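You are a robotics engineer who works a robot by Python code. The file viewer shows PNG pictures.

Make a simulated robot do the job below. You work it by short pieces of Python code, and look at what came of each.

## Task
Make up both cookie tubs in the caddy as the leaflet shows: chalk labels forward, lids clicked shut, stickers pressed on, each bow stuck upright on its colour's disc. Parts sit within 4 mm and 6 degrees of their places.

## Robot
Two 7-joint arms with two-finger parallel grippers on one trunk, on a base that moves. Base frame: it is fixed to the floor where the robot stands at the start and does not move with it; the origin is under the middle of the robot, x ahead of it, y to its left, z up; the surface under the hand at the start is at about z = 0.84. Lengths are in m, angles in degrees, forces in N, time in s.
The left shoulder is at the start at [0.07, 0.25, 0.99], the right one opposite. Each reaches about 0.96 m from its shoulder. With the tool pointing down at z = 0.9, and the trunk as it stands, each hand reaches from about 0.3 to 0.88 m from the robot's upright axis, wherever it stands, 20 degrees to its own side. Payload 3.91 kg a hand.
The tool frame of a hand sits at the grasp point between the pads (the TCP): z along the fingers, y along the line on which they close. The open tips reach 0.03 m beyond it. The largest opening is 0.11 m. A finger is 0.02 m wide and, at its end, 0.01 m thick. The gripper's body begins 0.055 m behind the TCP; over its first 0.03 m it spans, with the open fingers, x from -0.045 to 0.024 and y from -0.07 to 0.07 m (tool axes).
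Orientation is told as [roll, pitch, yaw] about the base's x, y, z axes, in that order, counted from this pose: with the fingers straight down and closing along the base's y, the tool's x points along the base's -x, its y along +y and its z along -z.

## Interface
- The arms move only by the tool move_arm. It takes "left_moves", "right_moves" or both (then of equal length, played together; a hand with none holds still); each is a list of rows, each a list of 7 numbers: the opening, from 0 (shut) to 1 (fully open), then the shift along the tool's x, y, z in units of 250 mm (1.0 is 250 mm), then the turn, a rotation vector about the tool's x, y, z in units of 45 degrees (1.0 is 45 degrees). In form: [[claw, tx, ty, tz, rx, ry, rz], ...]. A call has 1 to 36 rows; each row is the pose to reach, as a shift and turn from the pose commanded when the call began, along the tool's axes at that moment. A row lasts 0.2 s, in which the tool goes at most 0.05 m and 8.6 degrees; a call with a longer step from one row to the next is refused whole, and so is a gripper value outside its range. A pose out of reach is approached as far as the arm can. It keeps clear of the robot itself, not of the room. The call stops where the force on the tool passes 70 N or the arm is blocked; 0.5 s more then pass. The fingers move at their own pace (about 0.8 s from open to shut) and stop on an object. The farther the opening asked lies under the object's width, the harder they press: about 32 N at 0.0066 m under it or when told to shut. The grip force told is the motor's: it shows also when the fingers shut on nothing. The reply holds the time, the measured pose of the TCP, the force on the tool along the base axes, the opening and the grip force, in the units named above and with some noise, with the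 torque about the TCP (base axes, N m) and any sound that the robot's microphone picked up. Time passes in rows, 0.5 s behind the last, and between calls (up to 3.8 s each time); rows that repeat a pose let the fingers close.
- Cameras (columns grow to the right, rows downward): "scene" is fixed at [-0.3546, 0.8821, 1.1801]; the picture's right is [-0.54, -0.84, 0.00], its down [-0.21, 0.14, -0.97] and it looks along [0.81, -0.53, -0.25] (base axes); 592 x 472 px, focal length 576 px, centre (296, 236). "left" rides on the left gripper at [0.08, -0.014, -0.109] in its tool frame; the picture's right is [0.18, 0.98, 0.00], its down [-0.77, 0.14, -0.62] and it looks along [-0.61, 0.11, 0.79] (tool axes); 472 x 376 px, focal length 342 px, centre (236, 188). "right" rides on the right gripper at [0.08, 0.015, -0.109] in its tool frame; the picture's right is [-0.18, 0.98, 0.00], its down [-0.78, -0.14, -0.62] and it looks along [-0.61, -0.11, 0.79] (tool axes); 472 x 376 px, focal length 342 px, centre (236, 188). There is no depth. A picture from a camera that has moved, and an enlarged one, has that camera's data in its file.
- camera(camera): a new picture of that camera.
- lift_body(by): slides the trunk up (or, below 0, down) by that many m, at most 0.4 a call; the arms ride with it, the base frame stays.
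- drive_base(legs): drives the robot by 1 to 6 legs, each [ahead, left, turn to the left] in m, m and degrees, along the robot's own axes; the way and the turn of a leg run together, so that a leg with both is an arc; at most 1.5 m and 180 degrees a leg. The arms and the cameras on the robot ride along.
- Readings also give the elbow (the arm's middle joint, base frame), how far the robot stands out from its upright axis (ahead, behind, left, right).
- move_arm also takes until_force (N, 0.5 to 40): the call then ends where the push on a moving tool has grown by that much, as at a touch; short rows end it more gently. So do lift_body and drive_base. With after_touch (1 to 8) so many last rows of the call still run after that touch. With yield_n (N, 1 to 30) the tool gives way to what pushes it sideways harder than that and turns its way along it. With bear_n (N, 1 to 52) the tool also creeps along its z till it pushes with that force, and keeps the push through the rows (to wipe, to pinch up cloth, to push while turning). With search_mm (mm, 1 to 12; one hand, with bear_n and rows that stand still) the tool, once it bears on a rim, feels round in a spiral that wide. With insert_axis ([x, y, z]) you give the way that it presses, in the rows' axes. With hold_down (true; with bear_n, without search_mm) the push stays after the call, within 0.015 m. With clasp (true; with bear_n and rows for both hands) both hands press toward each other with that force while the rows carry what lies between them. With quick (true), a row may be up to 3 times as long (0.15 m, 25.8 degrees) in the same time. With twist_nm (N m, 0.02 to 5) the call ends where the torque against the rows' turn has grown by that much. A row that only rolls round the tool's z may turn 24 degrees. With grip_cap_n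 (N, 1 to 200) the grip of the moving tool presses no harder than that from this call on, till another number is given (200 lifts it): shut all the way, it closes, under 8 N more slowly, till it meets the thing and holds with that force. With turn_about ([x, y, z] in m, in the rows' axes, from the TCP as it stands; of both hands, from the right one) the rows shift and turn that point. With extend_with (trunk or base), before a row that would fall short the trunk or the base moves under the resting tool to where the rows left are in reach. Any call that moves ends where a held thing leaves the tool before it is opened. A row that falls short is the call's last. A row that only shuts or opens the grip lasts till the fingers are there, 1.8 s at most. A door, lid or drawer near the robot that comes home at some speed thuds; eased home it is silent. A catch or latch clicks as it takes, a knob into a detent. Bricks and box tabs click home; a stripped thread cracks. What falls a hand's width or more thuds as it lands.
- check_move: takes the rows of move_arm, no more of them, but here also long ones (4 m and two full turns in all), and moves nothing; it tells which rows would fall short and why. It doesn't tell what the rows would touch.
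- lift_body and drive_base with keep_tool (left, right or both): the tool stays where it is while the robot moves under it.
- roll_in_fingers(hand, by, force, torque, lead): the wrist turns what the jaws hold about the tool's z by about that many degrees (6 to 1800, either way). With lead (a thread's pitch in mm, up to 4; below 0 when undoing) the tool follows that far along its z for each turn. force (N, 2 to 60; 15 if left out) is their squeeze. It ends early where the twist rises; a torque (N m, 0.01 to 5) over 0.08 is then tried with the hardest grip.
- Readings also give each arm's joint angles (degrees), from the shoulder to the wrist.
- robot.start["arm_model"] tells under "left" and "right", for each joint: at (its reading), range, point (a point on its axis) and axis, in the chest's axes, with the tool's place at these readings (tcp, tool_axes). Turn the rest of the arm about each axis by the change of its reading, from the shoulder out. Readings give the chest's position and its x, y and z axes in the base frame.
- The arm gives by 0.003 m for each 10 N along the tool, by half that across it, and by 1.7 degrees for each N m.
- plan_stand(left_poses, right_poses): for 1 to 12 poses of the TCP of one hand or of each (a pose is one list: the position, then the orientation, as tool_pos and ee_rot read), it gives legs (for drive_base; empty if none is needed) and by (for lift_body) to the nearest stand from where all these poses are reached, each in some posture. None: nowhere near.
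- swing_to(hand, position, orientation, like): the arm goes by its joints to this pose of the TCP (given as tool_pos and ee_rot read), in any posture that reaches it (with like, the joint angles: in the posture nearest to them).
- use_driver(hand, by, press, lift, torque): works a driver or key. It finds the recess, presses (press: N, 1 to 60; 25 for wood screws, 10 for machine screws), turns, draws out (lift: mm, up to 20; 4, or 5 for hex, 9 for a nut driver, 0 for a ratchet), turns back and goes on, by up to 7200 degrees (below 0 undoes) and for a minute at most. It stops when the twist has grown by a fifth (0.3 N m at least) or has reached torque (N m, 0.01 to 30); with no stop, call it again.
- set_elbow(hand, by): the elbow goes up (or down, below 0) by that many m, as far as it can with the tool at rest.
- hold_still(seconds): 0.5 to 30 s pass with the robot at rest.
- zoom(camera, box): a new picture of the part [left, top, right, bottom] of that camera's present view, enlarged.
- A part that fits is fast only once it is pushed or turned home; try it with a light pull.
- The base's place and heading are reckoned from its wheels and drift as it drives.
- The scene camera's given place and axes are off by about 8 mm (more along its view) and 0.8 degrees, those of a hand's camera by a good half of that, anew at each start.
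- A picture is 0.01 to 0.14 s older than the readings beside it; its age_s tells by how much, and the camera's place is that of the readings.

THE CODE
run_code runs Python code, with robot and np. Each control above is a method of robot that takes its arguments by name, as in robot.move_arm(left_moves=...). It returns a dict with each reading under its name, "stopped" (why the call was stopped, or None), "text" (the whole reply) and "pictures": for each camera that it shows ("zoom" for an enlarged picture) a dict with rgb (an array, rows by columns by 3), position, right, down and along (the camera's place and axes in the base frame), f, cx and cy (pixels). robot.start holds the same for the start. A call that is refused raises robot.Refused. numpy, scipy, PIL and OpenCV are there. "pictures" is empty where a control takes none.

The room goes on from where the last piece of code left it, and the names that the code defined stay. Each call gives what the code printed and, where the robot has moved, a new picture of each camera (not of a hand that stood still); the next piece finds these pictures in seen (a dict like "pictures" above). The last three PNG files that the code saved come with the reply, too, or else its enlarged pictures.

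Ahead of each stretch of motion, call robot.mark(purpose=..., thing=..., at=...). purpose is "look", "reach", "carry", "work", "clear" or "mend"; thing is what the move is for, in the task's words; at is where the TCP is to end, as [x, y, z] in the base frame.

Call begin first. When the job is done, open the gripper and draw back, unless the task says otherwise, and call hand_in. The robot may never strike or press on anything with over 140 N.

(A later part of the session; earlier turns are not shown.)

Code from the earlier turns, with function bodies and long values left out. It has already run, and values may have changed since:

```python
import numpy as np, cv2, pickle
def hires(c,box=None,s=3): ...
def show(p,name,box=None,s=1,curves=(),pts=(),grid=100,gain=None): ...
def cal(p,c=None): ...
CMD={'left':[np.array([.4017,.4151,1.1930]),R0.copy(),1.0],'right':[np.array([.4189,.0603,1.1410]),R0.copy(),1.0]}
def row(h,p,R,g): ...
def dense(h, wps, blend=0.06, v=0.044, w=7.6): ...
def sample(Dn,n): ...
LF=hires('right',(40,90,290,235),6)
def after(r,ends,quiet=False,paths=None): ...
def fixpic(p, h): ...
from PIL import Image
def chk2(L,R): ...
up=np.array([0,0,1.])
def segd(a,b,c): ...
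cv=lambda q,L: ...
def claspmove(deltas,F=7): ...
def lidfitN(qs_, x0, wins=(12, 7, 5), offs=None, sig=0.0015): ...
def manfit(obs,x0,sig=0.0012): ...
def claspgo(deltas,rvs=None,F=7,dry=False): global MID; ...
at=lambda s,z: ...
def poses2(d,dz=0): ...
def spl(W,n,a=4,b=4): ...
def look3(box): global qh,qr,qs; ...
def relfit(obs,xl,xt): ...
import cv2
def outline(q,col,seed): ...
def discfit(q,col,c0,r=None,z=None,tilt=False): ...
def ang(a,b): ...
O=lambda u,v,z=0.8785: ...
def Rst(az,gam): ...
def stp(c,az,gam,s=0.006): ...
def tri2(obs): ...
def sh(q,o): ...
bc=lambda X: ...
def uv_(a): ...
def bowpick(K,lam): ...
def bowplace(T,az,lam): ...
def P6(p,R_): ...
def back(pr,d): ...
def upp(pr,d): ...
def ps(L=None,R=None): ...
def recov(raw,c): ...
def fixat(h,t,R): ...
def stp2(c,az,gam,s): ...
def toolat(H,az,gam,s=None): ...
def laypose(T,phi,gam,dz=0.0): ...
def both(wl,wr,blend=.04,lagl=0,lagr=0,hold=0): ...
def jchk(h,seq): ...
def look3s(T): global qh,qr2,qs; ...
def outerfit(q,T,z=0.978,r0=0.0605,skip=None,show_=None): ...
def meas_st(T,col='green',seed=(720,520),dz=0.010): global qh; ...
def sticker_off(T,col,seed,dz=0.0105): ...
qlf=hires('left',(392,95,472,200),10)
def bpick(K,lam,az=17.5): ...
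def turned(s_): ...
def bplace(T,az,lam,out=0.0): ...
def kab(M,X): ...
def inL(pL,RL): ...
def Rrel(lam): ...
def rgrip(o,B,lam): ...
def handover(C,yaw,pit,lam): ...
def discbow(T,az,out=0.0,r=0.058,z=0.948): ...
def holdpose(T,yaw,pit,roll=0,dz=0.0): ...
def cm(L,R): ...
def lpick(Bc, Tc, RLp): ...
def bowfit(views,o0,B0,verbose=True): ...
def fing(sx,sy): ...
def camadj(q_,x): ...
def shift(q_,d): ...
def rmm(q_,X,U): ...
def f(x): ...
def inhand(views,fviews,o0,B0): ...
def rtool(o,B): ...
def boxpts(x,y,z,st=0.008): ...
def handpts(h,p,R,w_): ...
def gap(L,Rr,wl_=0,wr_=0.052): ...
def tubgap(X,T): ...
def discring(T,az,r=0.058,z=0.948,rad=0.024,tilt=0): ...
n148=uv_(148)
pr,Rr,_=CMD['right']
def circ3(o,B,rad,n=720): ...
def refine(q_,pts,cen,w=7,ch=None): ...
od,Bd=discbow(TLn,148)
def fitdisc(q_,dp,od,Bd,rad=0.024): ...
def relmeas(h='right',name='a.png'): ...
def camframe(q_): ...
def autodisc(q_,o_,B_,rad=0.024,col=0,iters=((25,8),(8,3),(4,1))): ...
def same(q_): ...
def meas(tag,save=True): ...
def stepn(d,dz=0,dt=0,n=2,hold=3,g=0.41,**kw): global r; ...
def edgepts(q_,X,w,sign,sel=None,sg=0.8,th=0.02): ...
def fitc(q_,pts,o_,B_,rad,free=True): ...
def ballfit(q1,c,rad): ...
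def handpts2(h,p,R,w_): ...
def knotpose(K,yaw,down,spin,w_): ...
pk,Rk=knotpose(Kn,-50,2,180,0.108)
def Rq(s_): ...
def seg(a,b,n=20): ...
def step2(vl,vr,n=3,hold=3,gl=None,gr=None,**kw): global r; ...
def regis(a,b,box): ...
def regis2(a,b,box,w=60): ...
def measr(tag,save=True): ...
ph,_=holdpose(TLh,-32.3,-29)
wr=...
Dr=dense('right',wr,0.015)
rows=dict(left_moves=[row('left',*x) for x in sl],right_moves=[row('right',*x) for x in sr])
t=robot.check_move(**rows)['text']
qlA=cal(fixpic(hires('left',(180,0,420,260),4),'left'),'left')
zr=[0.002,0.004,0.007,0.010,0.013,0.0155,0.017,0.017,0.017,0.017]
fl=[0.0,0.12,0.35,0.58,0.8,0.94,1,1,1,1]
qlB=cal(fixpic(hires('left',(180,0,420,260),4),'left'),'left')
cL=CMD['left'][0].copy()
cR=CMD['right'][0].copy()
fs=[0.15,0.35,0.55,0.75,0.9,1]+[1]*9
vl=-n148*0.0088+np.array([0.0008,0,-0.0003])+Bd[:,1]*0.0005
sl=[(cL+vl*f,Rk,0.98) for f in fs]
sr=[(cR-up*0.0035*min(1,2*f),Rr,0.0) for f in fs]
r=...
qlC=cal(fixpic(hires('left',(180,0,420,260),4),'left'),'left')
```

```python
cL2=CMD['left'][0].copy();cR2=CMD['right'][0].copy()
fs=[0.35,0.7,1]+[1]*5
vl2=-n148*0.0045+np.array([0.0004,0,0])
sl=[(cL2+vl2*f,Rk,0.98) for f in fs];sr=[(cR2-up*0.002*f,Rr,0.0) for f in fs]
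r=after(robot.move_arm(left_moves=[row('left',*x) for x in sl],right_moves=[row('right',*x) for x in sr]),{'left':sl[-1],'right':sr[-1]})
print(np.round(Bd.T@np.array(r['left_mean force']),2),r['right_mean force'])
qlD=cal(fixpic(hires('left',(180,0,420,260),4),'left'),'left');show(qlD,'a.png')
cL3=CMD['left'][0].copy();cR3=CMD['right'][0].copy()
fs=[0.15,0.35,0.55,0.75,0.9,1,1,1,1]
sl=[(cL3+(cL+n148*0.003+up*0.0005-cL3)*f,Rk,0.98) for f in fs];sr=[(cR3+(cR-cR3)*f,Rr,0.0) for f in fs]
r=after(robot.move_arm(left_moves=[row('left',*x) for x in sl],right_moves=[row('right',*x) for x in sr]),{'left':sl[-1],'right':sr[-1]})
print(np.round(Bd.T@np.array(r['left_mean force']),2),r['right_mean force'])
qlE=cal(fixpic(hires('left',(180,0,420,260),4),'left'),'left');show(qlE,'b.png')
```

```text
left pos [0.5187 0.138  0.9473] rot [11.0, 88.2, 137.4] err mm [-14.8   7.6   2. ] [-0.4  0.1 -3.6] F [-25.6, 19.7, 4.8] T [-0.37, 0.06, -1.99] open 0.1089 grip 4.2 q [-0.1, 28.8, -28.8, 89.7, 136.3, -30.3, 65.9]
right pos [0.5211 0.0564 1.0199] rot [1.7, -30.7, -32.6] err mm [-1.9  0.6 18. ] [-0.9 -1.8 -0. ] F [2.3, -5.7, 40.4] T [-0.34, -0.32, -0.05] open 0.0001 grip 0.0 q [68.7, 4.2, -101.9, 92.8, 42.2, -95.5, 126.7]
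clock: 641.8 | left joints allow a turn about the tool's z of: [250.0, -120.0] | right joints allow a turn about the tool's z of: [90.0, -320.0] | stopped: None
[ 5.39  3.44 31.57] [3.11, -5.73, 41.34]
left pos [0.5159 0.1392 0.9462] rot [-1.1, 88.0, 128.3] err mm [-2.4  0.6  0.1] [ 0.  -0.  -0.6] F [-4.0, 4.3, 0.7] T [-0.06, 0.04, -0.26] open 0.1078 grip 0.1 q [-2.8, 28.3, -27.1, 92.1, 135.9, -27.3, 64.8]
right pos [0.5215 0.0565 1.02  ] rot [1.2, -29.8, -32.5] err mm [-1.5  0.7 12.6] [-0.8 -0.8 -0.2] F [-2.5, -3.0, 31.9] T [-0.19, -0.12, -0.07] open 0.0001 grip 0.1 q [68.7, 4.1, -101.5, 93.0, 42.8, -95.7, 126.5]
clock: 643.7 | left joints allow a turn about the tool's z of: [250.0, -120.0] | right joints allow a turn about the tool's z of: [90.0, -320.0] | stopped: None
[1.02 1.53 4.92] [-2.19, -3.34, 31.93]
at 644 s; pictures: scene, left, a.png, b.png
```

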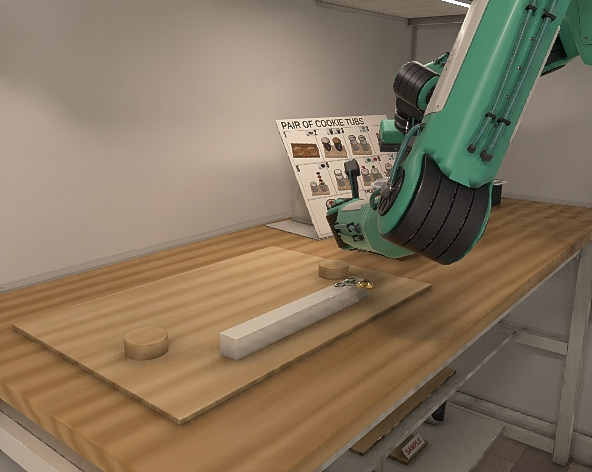

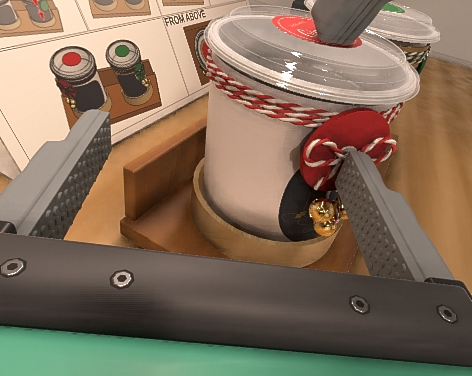

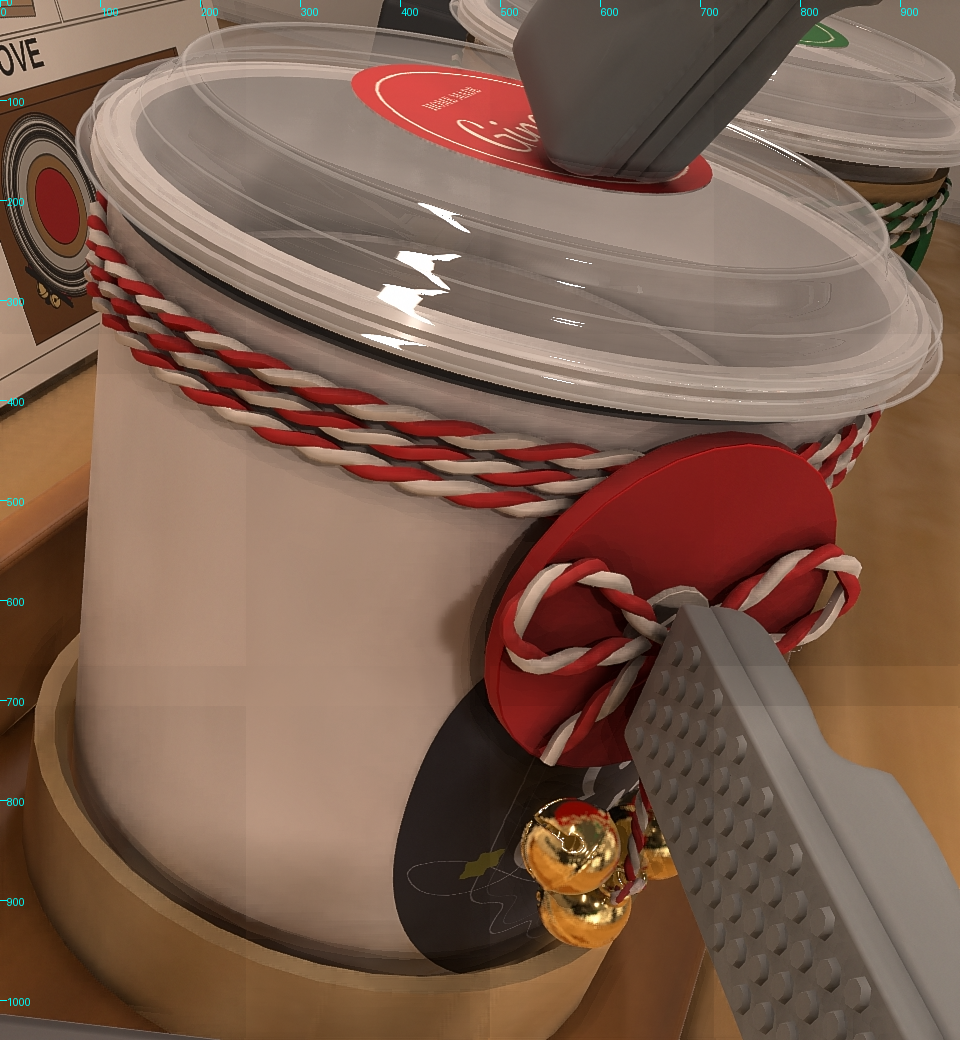

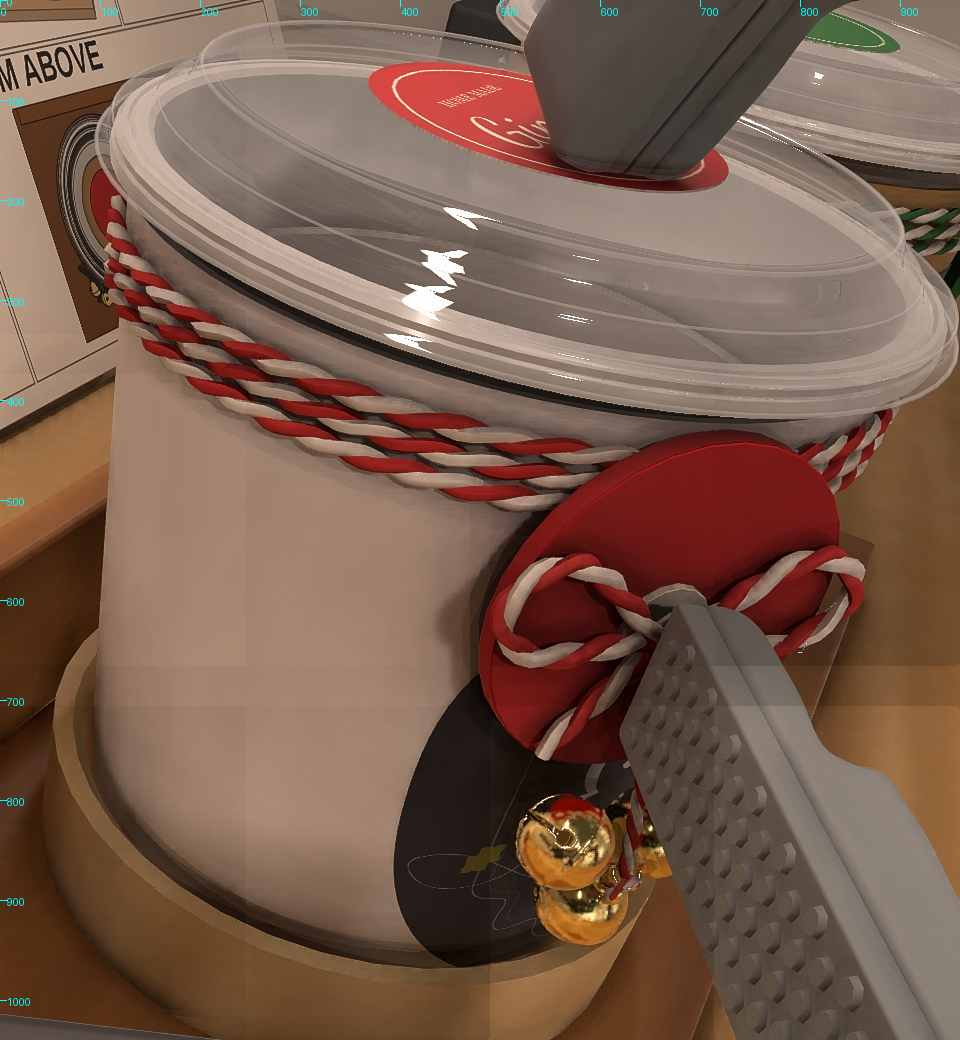

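```python
cL=CMD['left'][0].copy();cR=CMD['right'][0].copy()
pg=np.array([0.4800,0.0819,0.9687])-n148*0.0012+up*0.0008-Bd[:,1]*0.0003
wr=[(ph+up*0.005,Rr,0.0,0.1),(ph+up*0.022+n148*0.012,Rr,0.2,0.5),(pg+n148*0.017+up*0.066,Rr,0.60,0.6),(pg+n148*0.011+up*0.022,Rr,0.60,0.6),(pg,Rr,0.60,0.2)]
Dr=dense('right',wr,0.012);sr=sample(Dr,int(np.ceil(Dr[0][-1]+1.7)));sr+=[sr[-1]]*1
vl=-np.array([0.003,0,-0.0016])+n148*0.0002-up*0.0006
sl=[(cL+vl*np.clip((x[0][2]-cR[2])/0.0135,0,1) if i<8 else cL+vl,Rk,0.98) for i,x in enumerate(sr)]
print(len(sr),[round(float(x[0][2]),4) for x in sr])
rows=dict(left_moves=[row('left',*x) for x in sl],right_moves=[row('right',*x) for x in sr]);t=robot.check_move(**rows)['text'];assert 'every row' in t,t
robot.mark(purpose='reach',thing='red bow, for the check',at=list(map(float,pg)))
r=after(robot.move_arm(**rows,grip_cap_n=200),{'left':sl[-1],'right':sr[-1]});CMD['left'][0]=sl[-1][0].copy()
qq=measr('around')
```

```text
14 [1.0091, 1.0126, 1.017, 1.0213, 1.0275, 1.0414, 1.0383, 1.0274, 1.0015, 0.9867, 0.9788, 0.9726, 0.9695, 0.9695]
left pos [0.5152 0.138  0.9477] rot [-1.9, 88.0, 127.8] err mm [ 0.1 -0.7  0.6] [ 0.  -0.1 -0.3] F [-0.9, 0.9, 1.7] T [-0.03, 0.03, -0.11] open 0.1078 grip 0.3 q [-3.4, 28.5, -27.1, 93.4, 135.7, -26.3, 64.9]
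right pos [0.4805 0.0806 0.9687] rot [1.2, -28.8, -32.2] err mm [-0.4 -0.4 -0.8] [-0.2  0.   0.1] F [0.0, -0.5, 0.2] T [-0.04, 0.0, 0.0] open 0.0667 grip 0.0 q [63.7, 0.4, -104.7, 91.2, 39.8, -95.1, 130.9]
clock: 646.6 | left joints allow a turn about the tool's z of: [250.0, -120.0] | right joints allow a turn about the tool's z of: [90.0, -320.0] | stopped: None
around FR [ 0.2  -0.42 -0.26] FL [1.7  0.29 1.24] disc [ 3.84 -1.72  3.44] bow px [ 0.2 16.8] bow-disc px [20.6 -6.7]
at 647 s; pictures: scene, right, a.png
```

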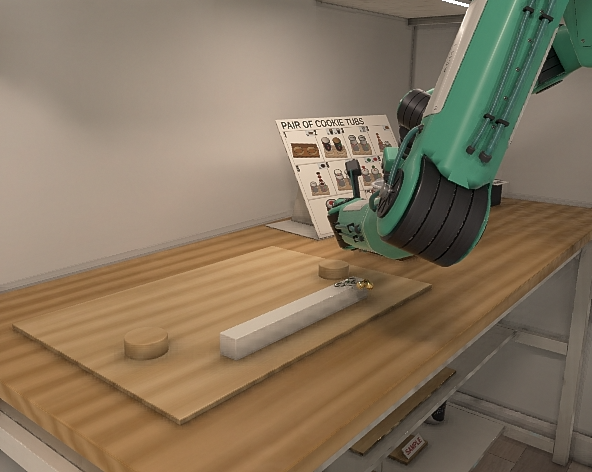

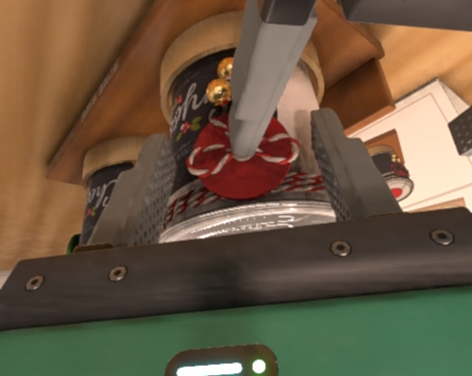

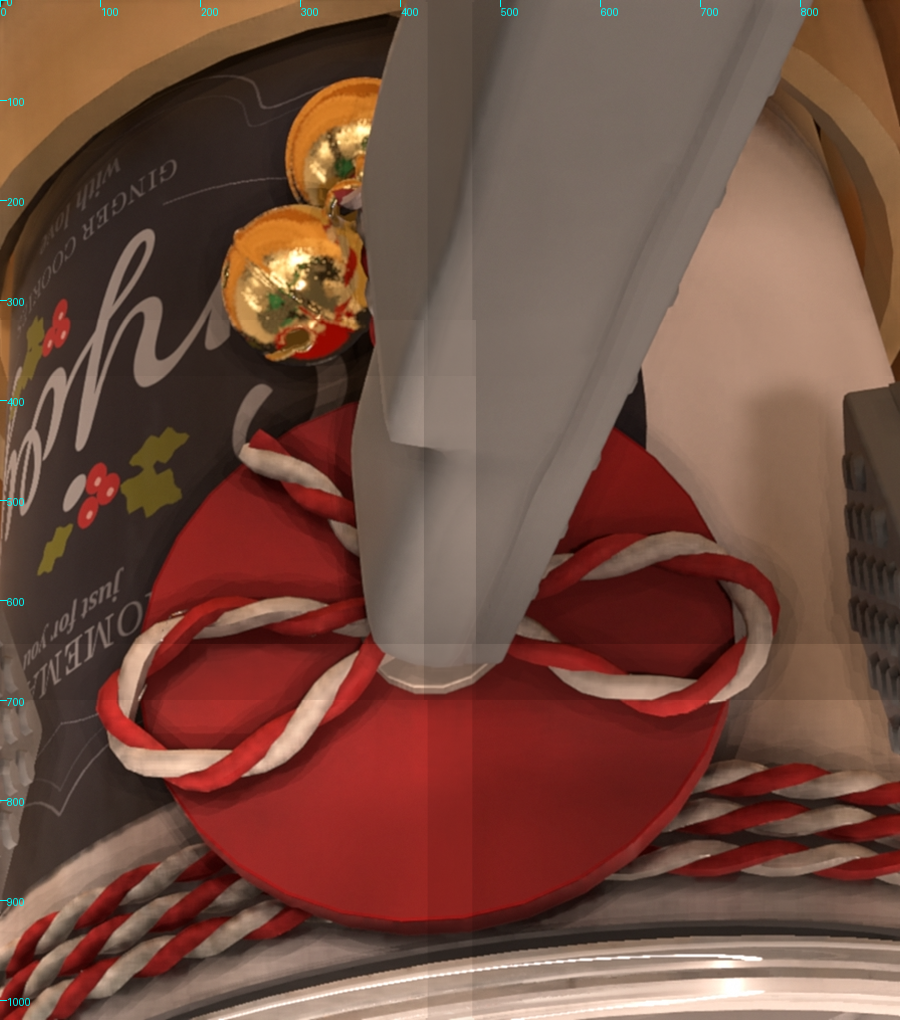

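```python
cR=CMD['right'][0].copy()
gr=[0.55,0.51,0.50,0.47,0.44]+[0.41]*6
r=after(robot.move_arm(right_moves=[row('right',cR,Rr,g) for g in gr[:3]]),{'right':(cR,Rr,0.50)},quiet=True);CMD['right'][0]=cR.copy()
r=after(robot.move_arm(right_moves=[row('right',cR,Rr,g) for g in gr[3:]],grip_cap_n=3),{'right':(cR,Rr,0.41)});CMD['right'][0]=cR.copy()
measr('regrip',save=False)
assert r['right_grasp_force']>2.5
robot.mark(purpose='work',thing='red bow',at=list(map(float,CMD['right'][0]+n148*0.005)))
step2(n148*0.012,n148*0.002-up*0.0006,n=5);qq=measr('back',save=False)
step2(np.zeros(3),n148*0.003-up*0.0003,n=3);qq=measr('pull')
ql6=cal(fixpic(hires('left',(200,10,420,260),4),'left'),'left');show(ql6,'b.png')
```

```text
clock: 647.6 | right joints allow a turn about the tool's z of: [90.0, -320.0] | stopped: None
right pos [0.481  0.0811 0.9703] rot [1.0, -28.8, -32.2] err mm [0.2 0.1 0.9] [-0.4  0.1  0. ] F [-0.3, -0.2, -0.5] T [0.01, 0.0, -0.03] open 0.0526 grip 3.4 q [64.1, 0.2, -105.2, 90.9, 40.4, -94.8, 131.2]
clock: 650.1 | right joints allow a turn about the tool's z of: [90.0, -320.0] | stopped: None
regrip FR [ 0.18 -0.74  0.24] FL [0.59 0.85 1.72] disc [ 4.22 -1.76  3.46] bow px [-1.  19.6] bow-disc px [19.3 -8.1]
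clock: 651.8 | left joints allow a turn about the tool's z of: [250.0, -130.0] | right joints allow a turn about the tool's z of: [90.0, -320.0] | stopped: None
[]
back FR [ 0.    0.11 -0.16] FL [0.2  0.53 0.12] disc [ 2.92 -1.75  2.32] bow px [-0.5 19.4] bow-disc px [19.9 -1.1]
clock: 653.1 | left joints allow a turn about the tool's z of: [250.0, -130.0] | right joints allow a turn about the tool's z of: [80.0, -320.0] | stopped: None
[]
pull FR [-0.18 -0.18  0.06] FL [ 0.18 -0.23 -0.13] disc [ 3.19 -1.75 -0.64] bow px [-0.9 19.9] bow-disc px [ 14.8 -21.2]
at 653 s; pictures: scene, right, left, a.png, b.png
```

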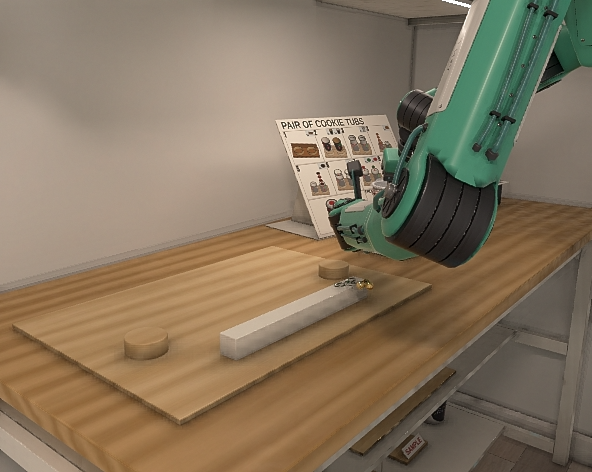

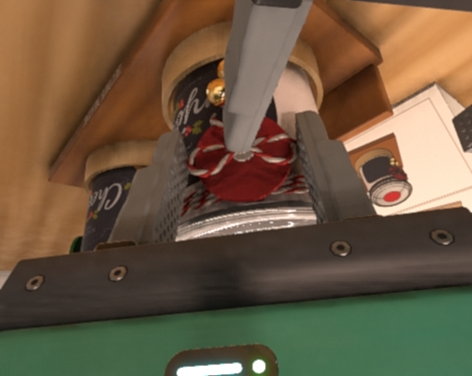

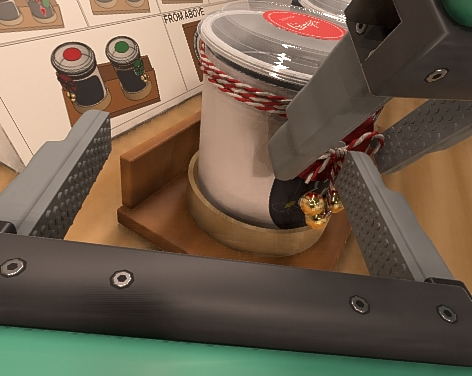

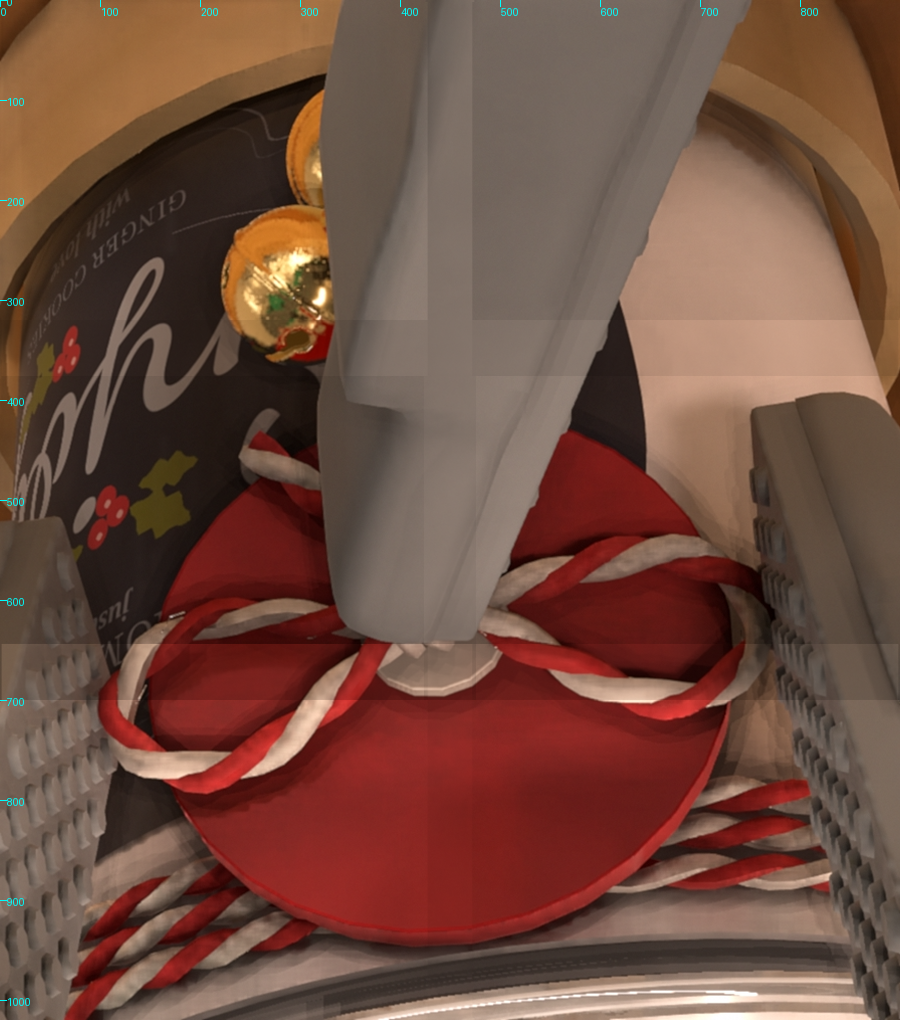

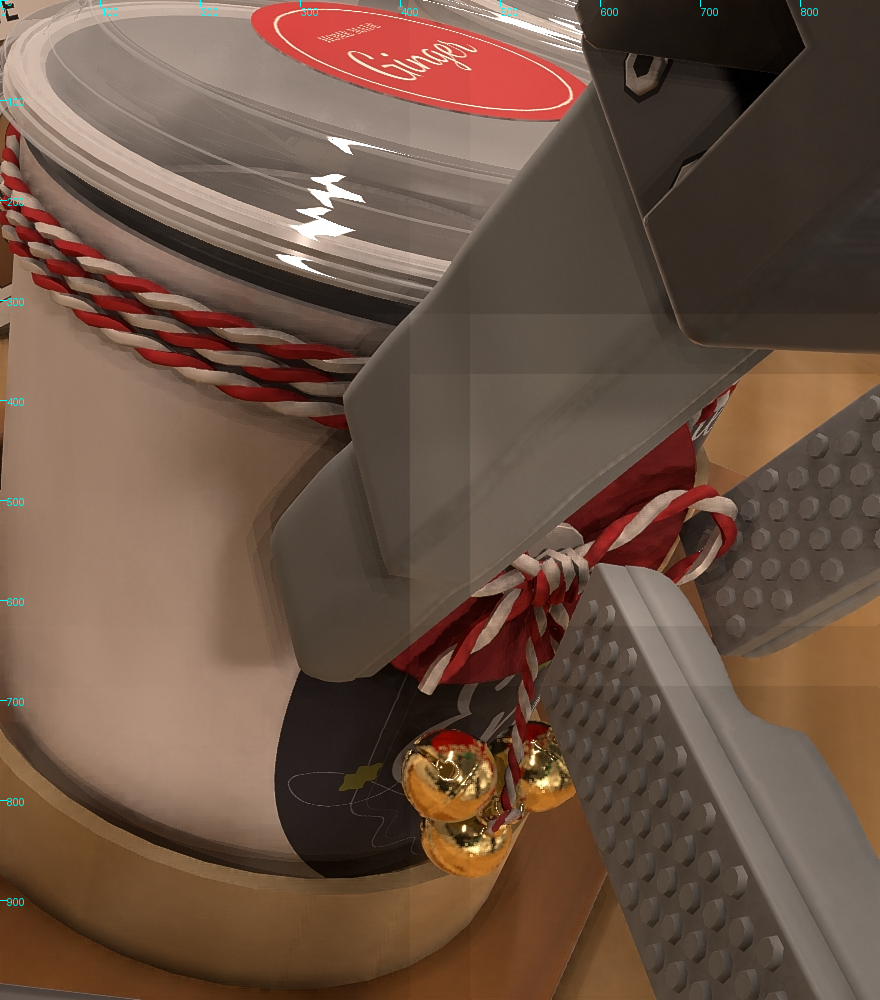

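```python
z1=hires('left',(50,35,160,120),6);show(z1,'a.png',s=2,grid=0,gain=1.6)
im=qlf['rgb'].astype(float)/255;show({'rgb':(np.clip(im*2.2,0,1)**0.8*255).astype(np.uint8)},'b.png',box=(110,630,380,880),s=4,grid=0)
im=LF['rgb'].astype(float)/255;a_=(np.clip(im*2.2,0,1)**0.8*255).astype(np.uint8)
a1=cv2.resize(a_[120:230,240:360],None,fx=5,fy=5,interpolation=cv2.INTER_CUBIC);a2=cv2.resize(a_[180:290,690:810],None,fx=5,fy=5,interpolation=cv2.INTER_CUBIC)
a3=cv2.resize(a_[515:625,55:175],None,fx=5,fy=5,interpolation=cv2.INTER_CUBIC);a4=cv2.resize(a_[350:460,1250:1370],None,fx=5,fy=5,interpolation=cv2.INTER_CUBIC)
Image.fromarray(np.vstack([np.hstack([a1,a2]),np.hstack([a3,a4])])).save('c.png')
```

```text
at 653 s; pictures: a.png, b.png, c.png
```

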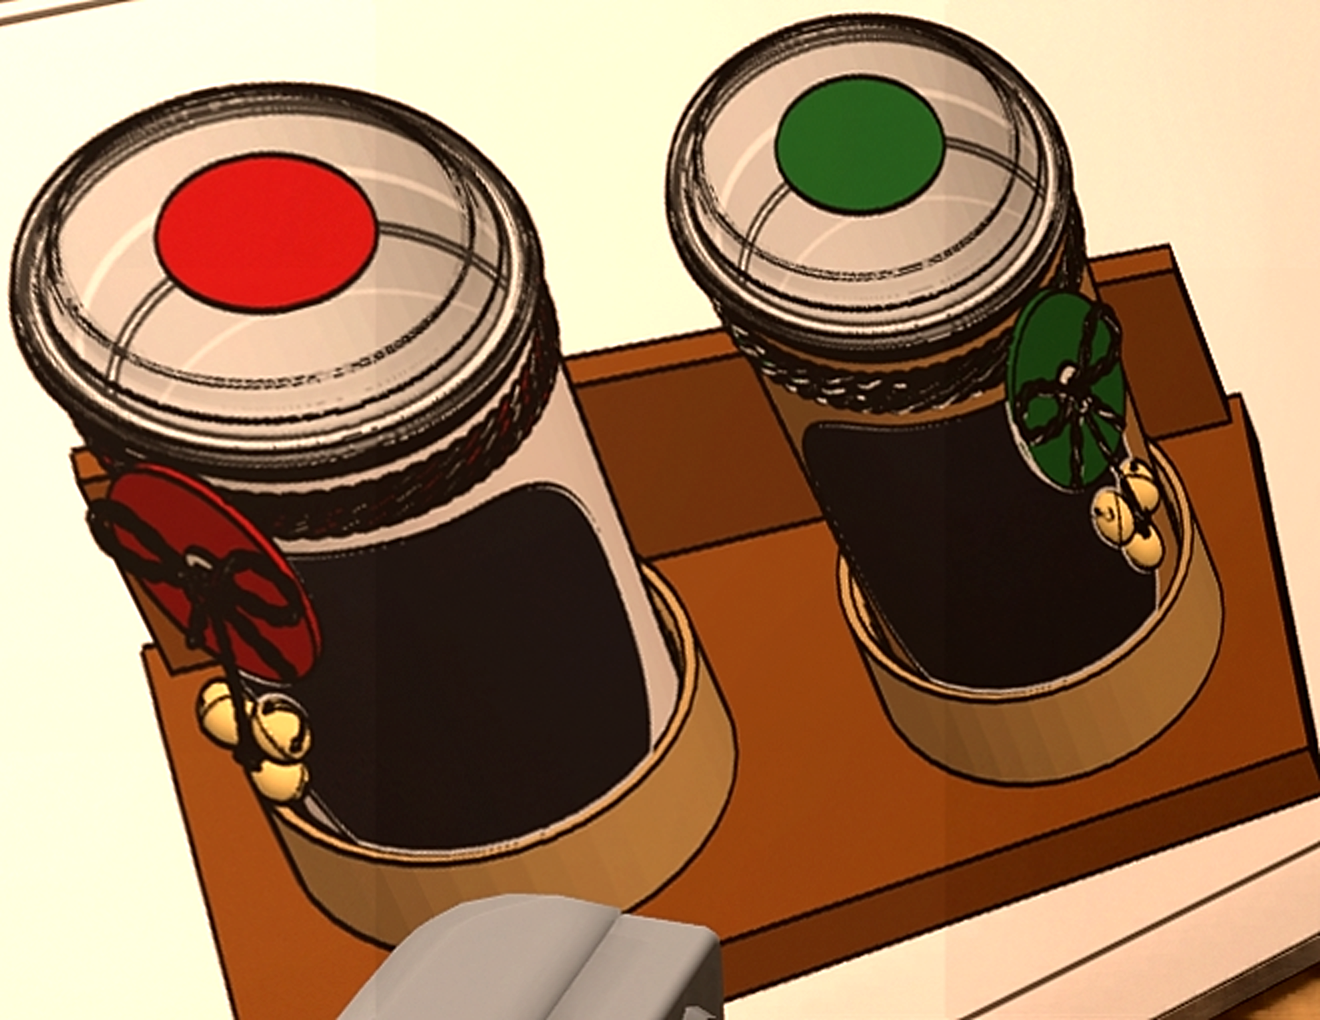

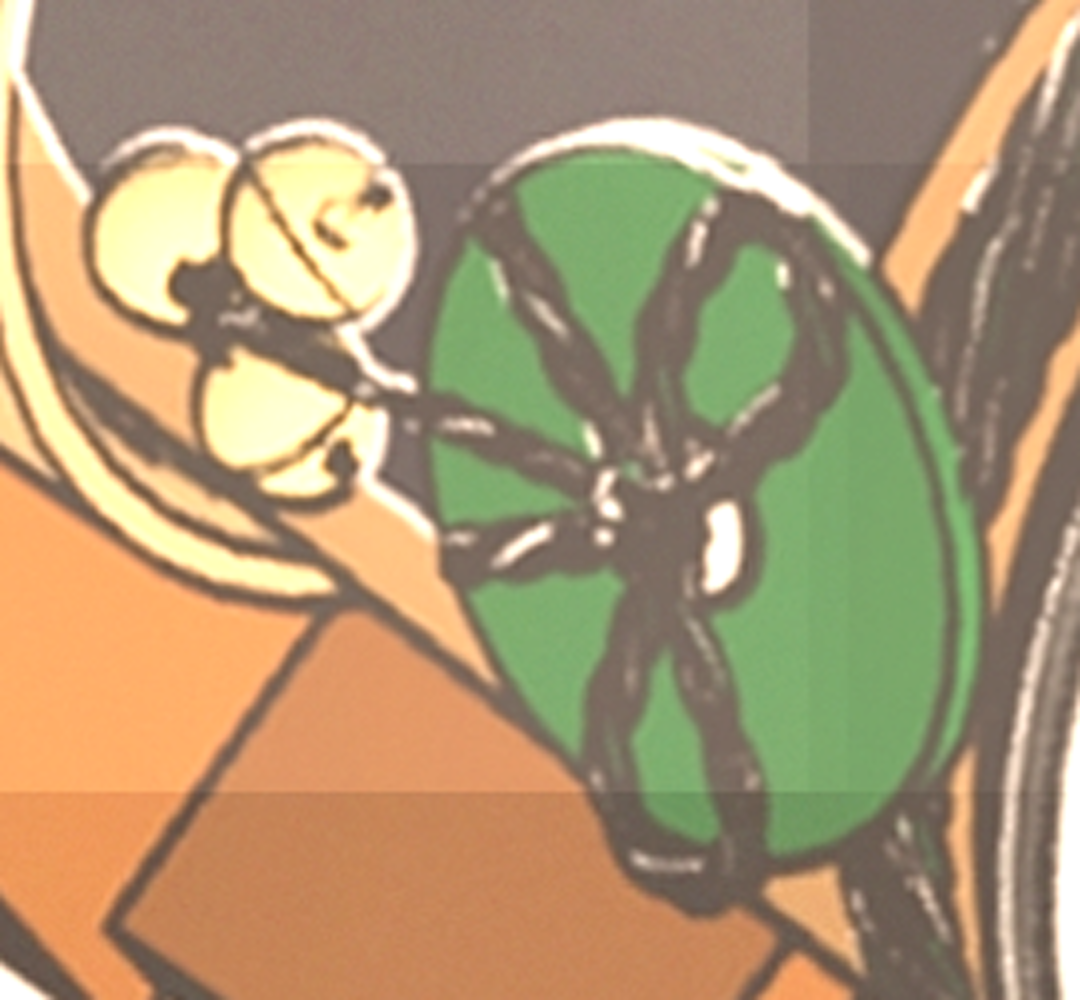

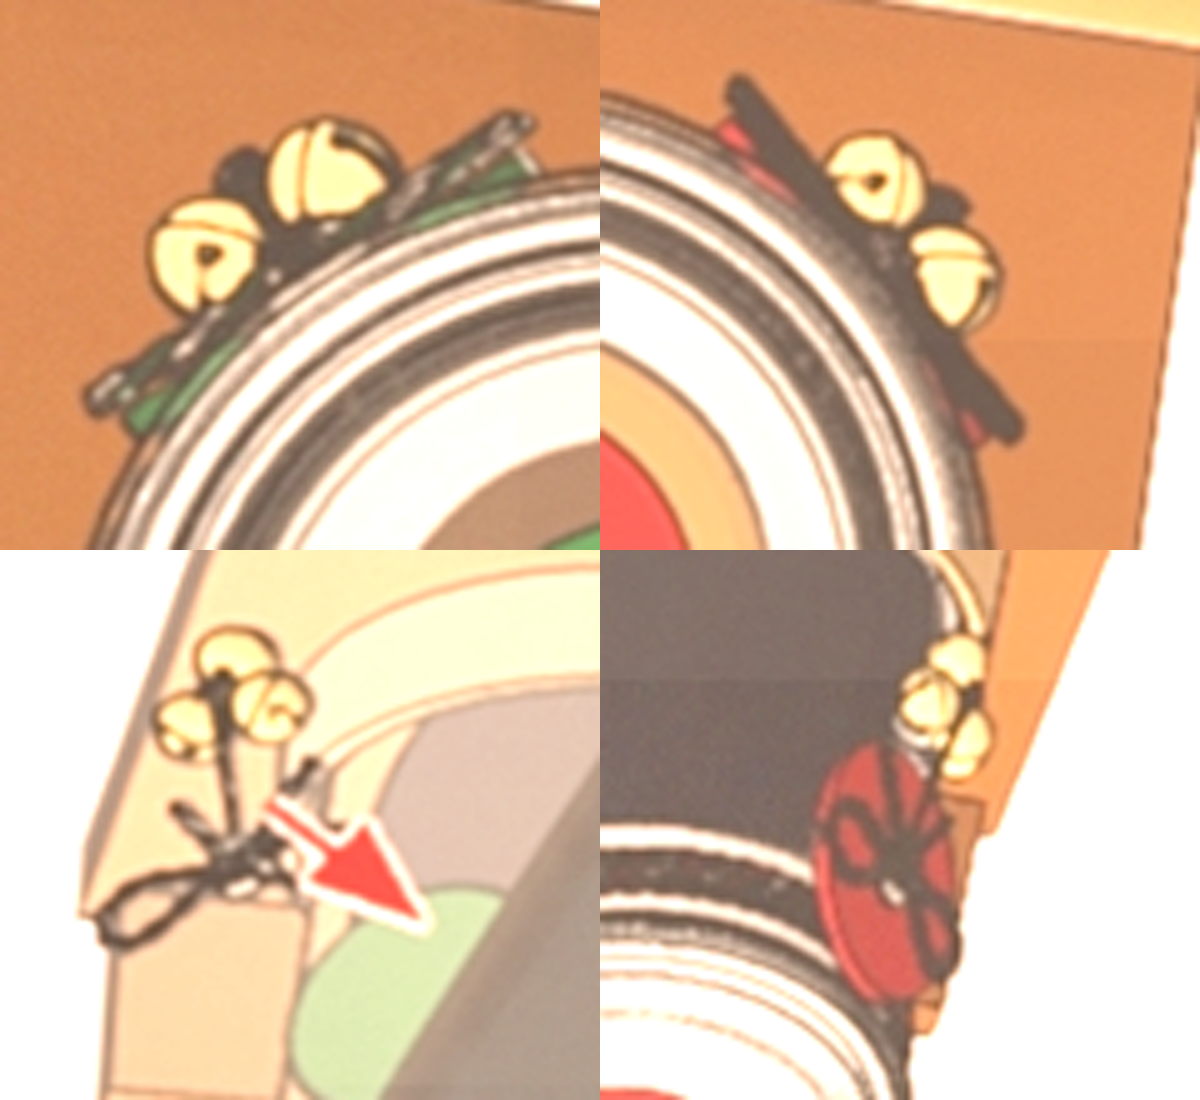

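```python
cL=CMD['left'][0].copy();cR=CMD['right'][0].copy()
pc_=cR-n148*0.003+up*0.0003      # touch, sleeve at rest
out=[(0.008,0.001),(0.022,0.006),(0.040,0.013),(0.054,0.017),(0.060,0.018),(0.060,0.018),(0.052,0.016),(0.036,0.011),(0.020,0.005),(0.009,0.001),(0.004,0),(0.002,0),(0.001,0),(0.0003,0),(-0.0004,0.0003),(-0.001,0.0007)]+[(-0.001,0.0007)]*7
sr=[(pc_+n148*(a+ (0.003 if i<5 else 0))+up*b,Rr,0.41) for i,(a,b) in enumerate(out)]
sl=[(cL+n148*max(a,0.004)+up*b*(a>0.004),Rk,0.98) for a,b in out]
rows=dict(left_moves=[row('left',*x) for x in sl],right_moves=[row('right',*x) for x in sr]);t=robot.check_move(**rows)['text'];assert 'every row' in t,t
print(min(np.linalg.norm(handpts2('left',x[0],Rk,0.108)-np.array([0.31,0.345,0.885]),axis=1).min() for x in sl))
robot.mark(purpose='mend',thing='red bow',at=list(map(float,sr[-1][0])))
r=after(robot.move_arm(**rows),{'left':sl[-1],'right':sr[-1]},quiet=True);CMD['left'][0]=sl[-1][0].copy();CMD['right'][0]=sr[-1][0].copy()
qq=measr('touch')
```

```text
0.02674296726111174
clock: 657.8 | left joints allow a turn about the tool's z of: [250.0, -130.0] | right joints allow a turn about the tool's z of: [90.0, -320.0] | stopped: None
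touch FR [ 0.31 -0.14  0.53] FL [ 0.15 -0.18  0.21] disc [ 3.92 -1.6   3.11] bow px [-1.2 18.9] bow-disc px [17.  -7.3]
at 658 s; pictures: scene, right, left, a.png
```

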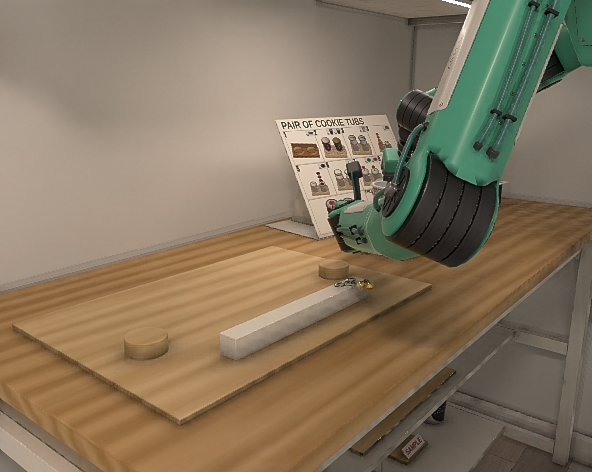

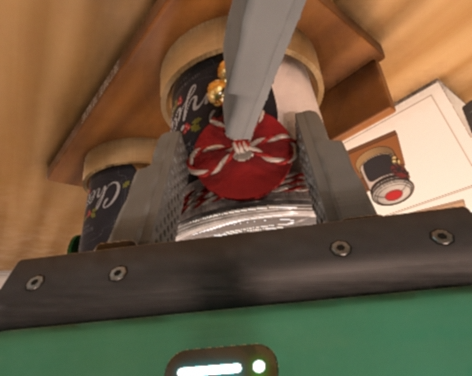

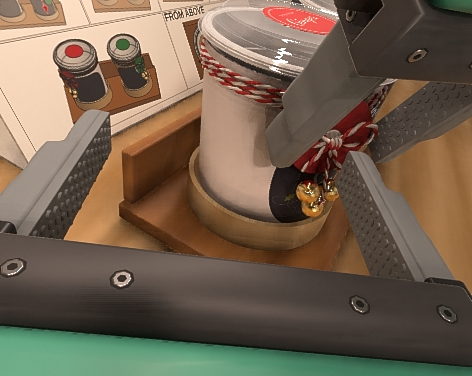

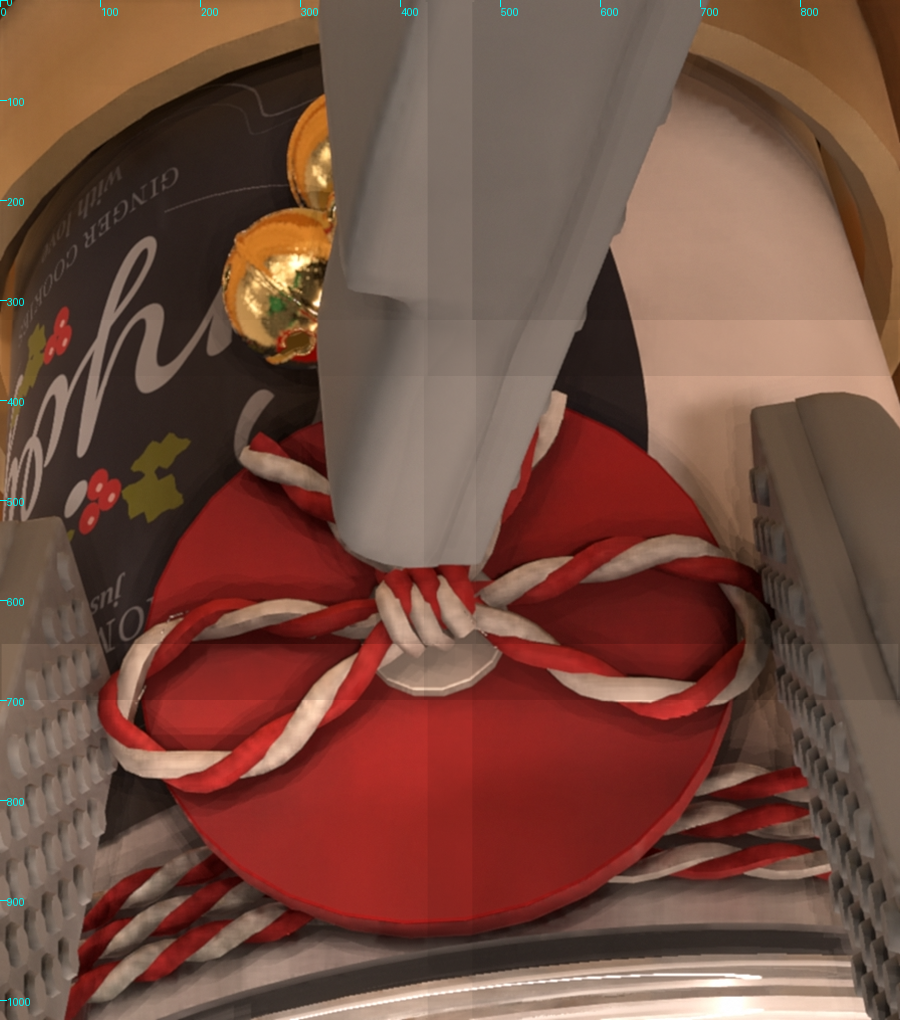

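```python
def stepr(v,n=3,hold=3,g=None,**kw):
    global r
    c_,R_,g0=CMD['right'];c_=c_.copy();g=g0 if g is None else g
    sr=[(c_+v*(i+1)/n,R_,g) for i in range(n)];sr+=[sr[-1]]*hold
    r=after(robot.move_arm(right_moves=[row('right',*x) for x in sr],**kw),{'right':sr[-1]},quiet=True);CMD['right'][0]=sr[-1][0].copy()
stepr(-n148*0.0022+up*0.0003,n=4,hold=7);measr('2N',save=False)
stepr(n148*0.0032-up*0.001,n=4,hold=2);measr('rest',save=False)
stepr(n148*0.002,n=2,hold=2);qq=measr('pull')
```

```text
clock: 660.1 | right joints allow a turn about the tool's z of: [90.0, -320.0] | stopped: None
2N FR [1.03 0.73 2.27] FL [-0.02 -0.03 -0.06] disc [ 4.26 -1.57  3.85] bow px [-0.9 19.2] bow-disc px [17.6 -6. ]
clock: 661.4 | right joints allow a turn about the tool's z of: [90.0, -320.0] | stopped: None
rest FR [ 0.05 -0.23 -0.37] FL [-0.32 -0.26  0.47] disc [ 4.05 -1.61  3.43] bow px [-0.7 18.5] bow-disc px [17.9 -7.2]
clock: 662.3 | right joints allow a turn about the tool's z of: [90.0, -320.0] | stopped: None
pull FR [-0.02  0.06 -0.1 ] FL [ 0.2  -0.24  0.11] disc [ 3.18 -1.8   1.82] bow px [-0.8 18.3] bow-disc px [19.1 -8.1]
at 662 s; pictures: scene, a.png
```

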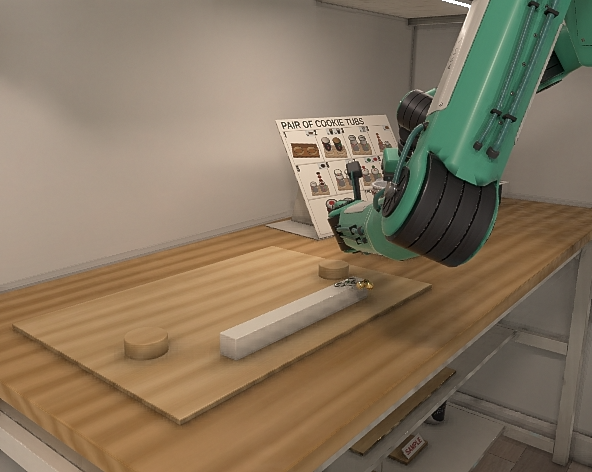

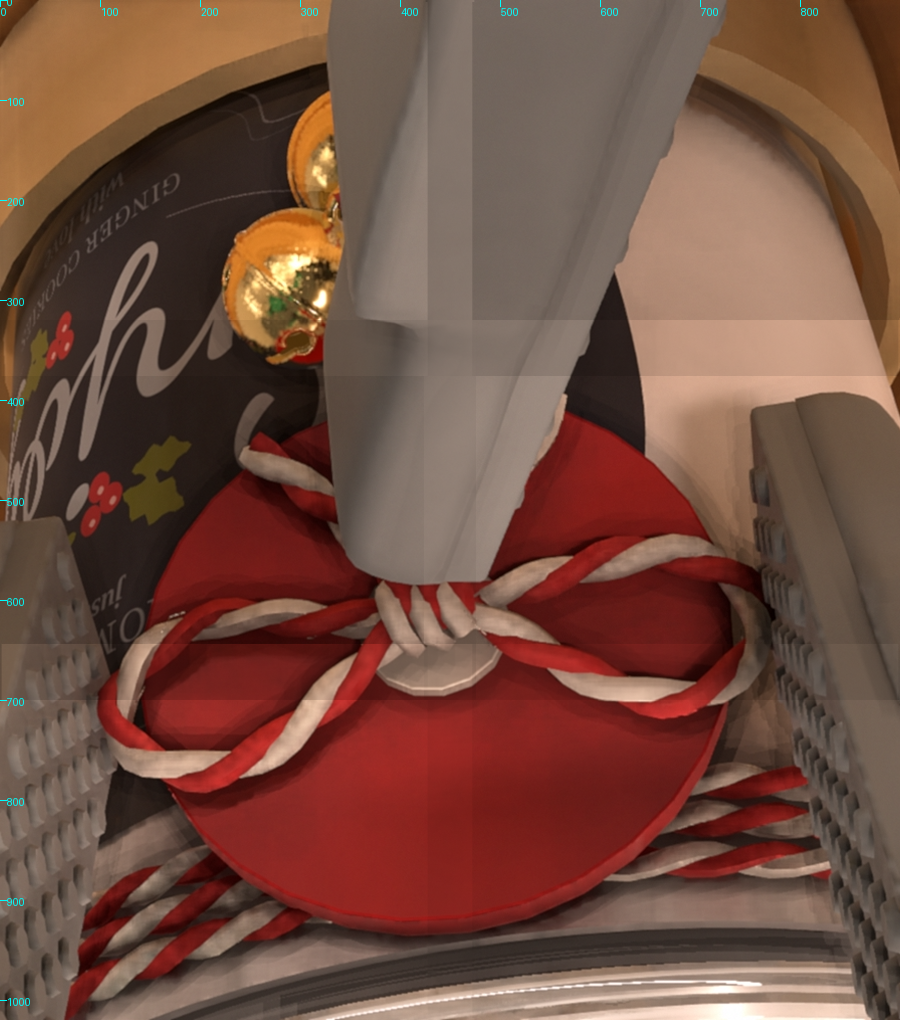

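```python
stepr(n148*0.002,n=2,hold=2);qq=measr('pull2')
```

```text
clock: 663.2 | right joints allow a turn about the tool's z of: [80.0, -320.0] | stopped: None
pull2 FR [-0.26 -0.08  0.27] FL [-0.07  0.09  0.48] disc [ 2.9  -1.8  -0.93] bow px [-1.2 18.8] bow-disc px [ 15. -21.]
at 663 s; pictures: scene, a.png
```

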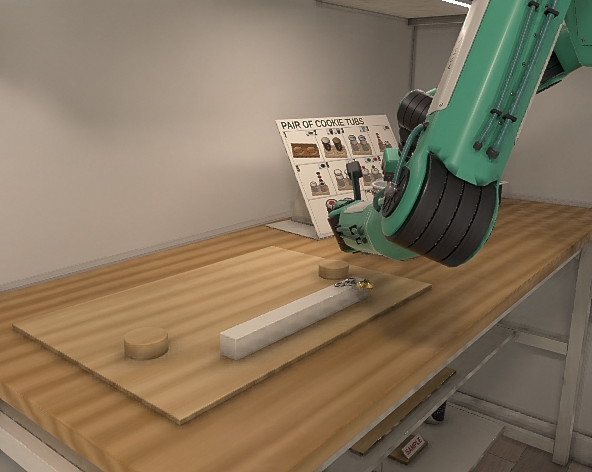

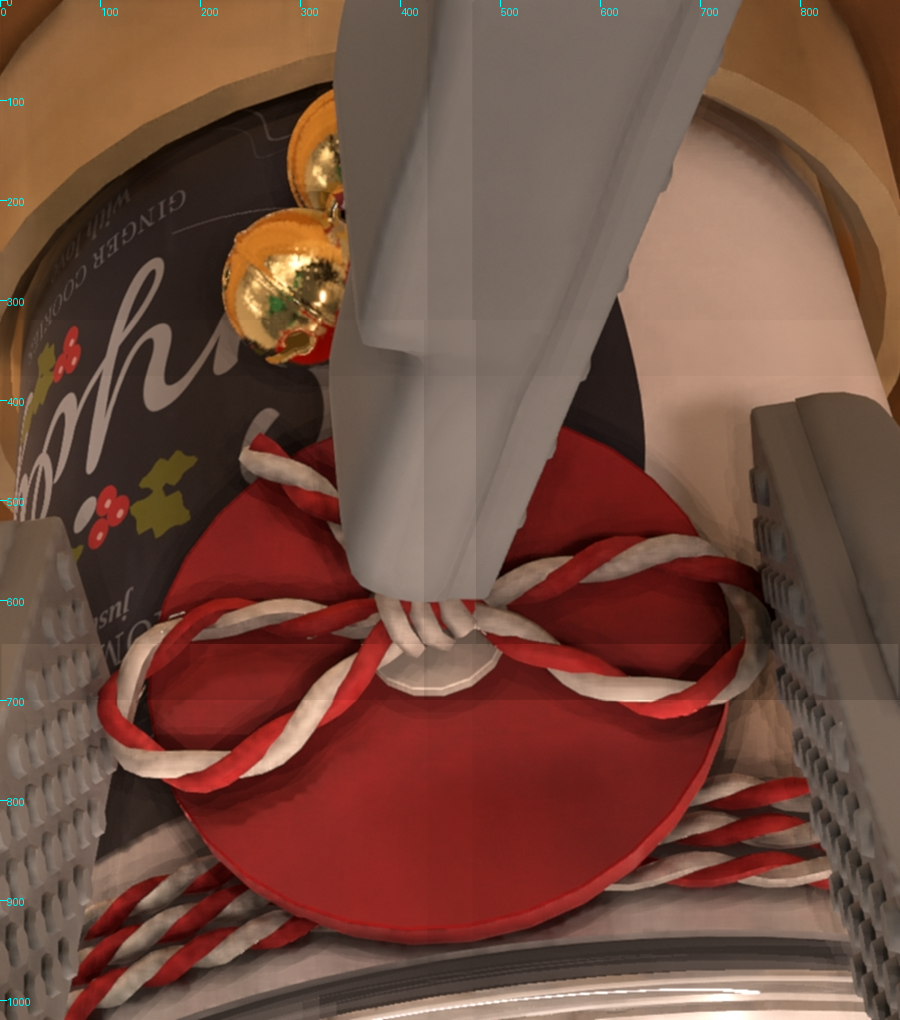

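```python
cL=CMD['left'][0].copy();cR=CMD['right'][0].copy()
vr=-n148*0.0052+up*0.0012
fr=[0.3,0.6,0.85,1,1,1,1,1,1,1]
dl=[0.003,0.0065,0.010,0.0125,0.014,0.015,0.0157,0.0157,0.0157,0.0157]
sl=[(cL-n148*a,Rk,0.98) for a in dl];sr=[(cR+vr*f,Rr,0.41) for f in fr]
robot.mark(purpose='mend',thing='red bow',at=list(map(float,sl[-1][0])))
r=after(robot.move_arm(left_moves=[row('left',*x) for x in sl],right_moves=[row('right',*x) for x in sr]),{'left':sl[-1],'right':sr[-1]},quiet=True)
CMD['left'][0]=sl[-1][0].copy();CMD['right'][0]=sr[-1][0].copy()
qq=measr('pin')
```

```text
clock: 665.3 | left joints allow a turn about the tool's z of: [250.0, -120.0] | right joints allow a turn about the tool's z of: [90.0, -320.0] | stopped: None
pin FR [ 0.88 -0.82 -1.42] FL [-0.06  1.4   2.72] disc [ 1.99 -1.86  3.08] bow px [-1.2 18.5] bow-disc px [22.9 12.5]
at 665 s; pictures: scene, right, left, a.png
```

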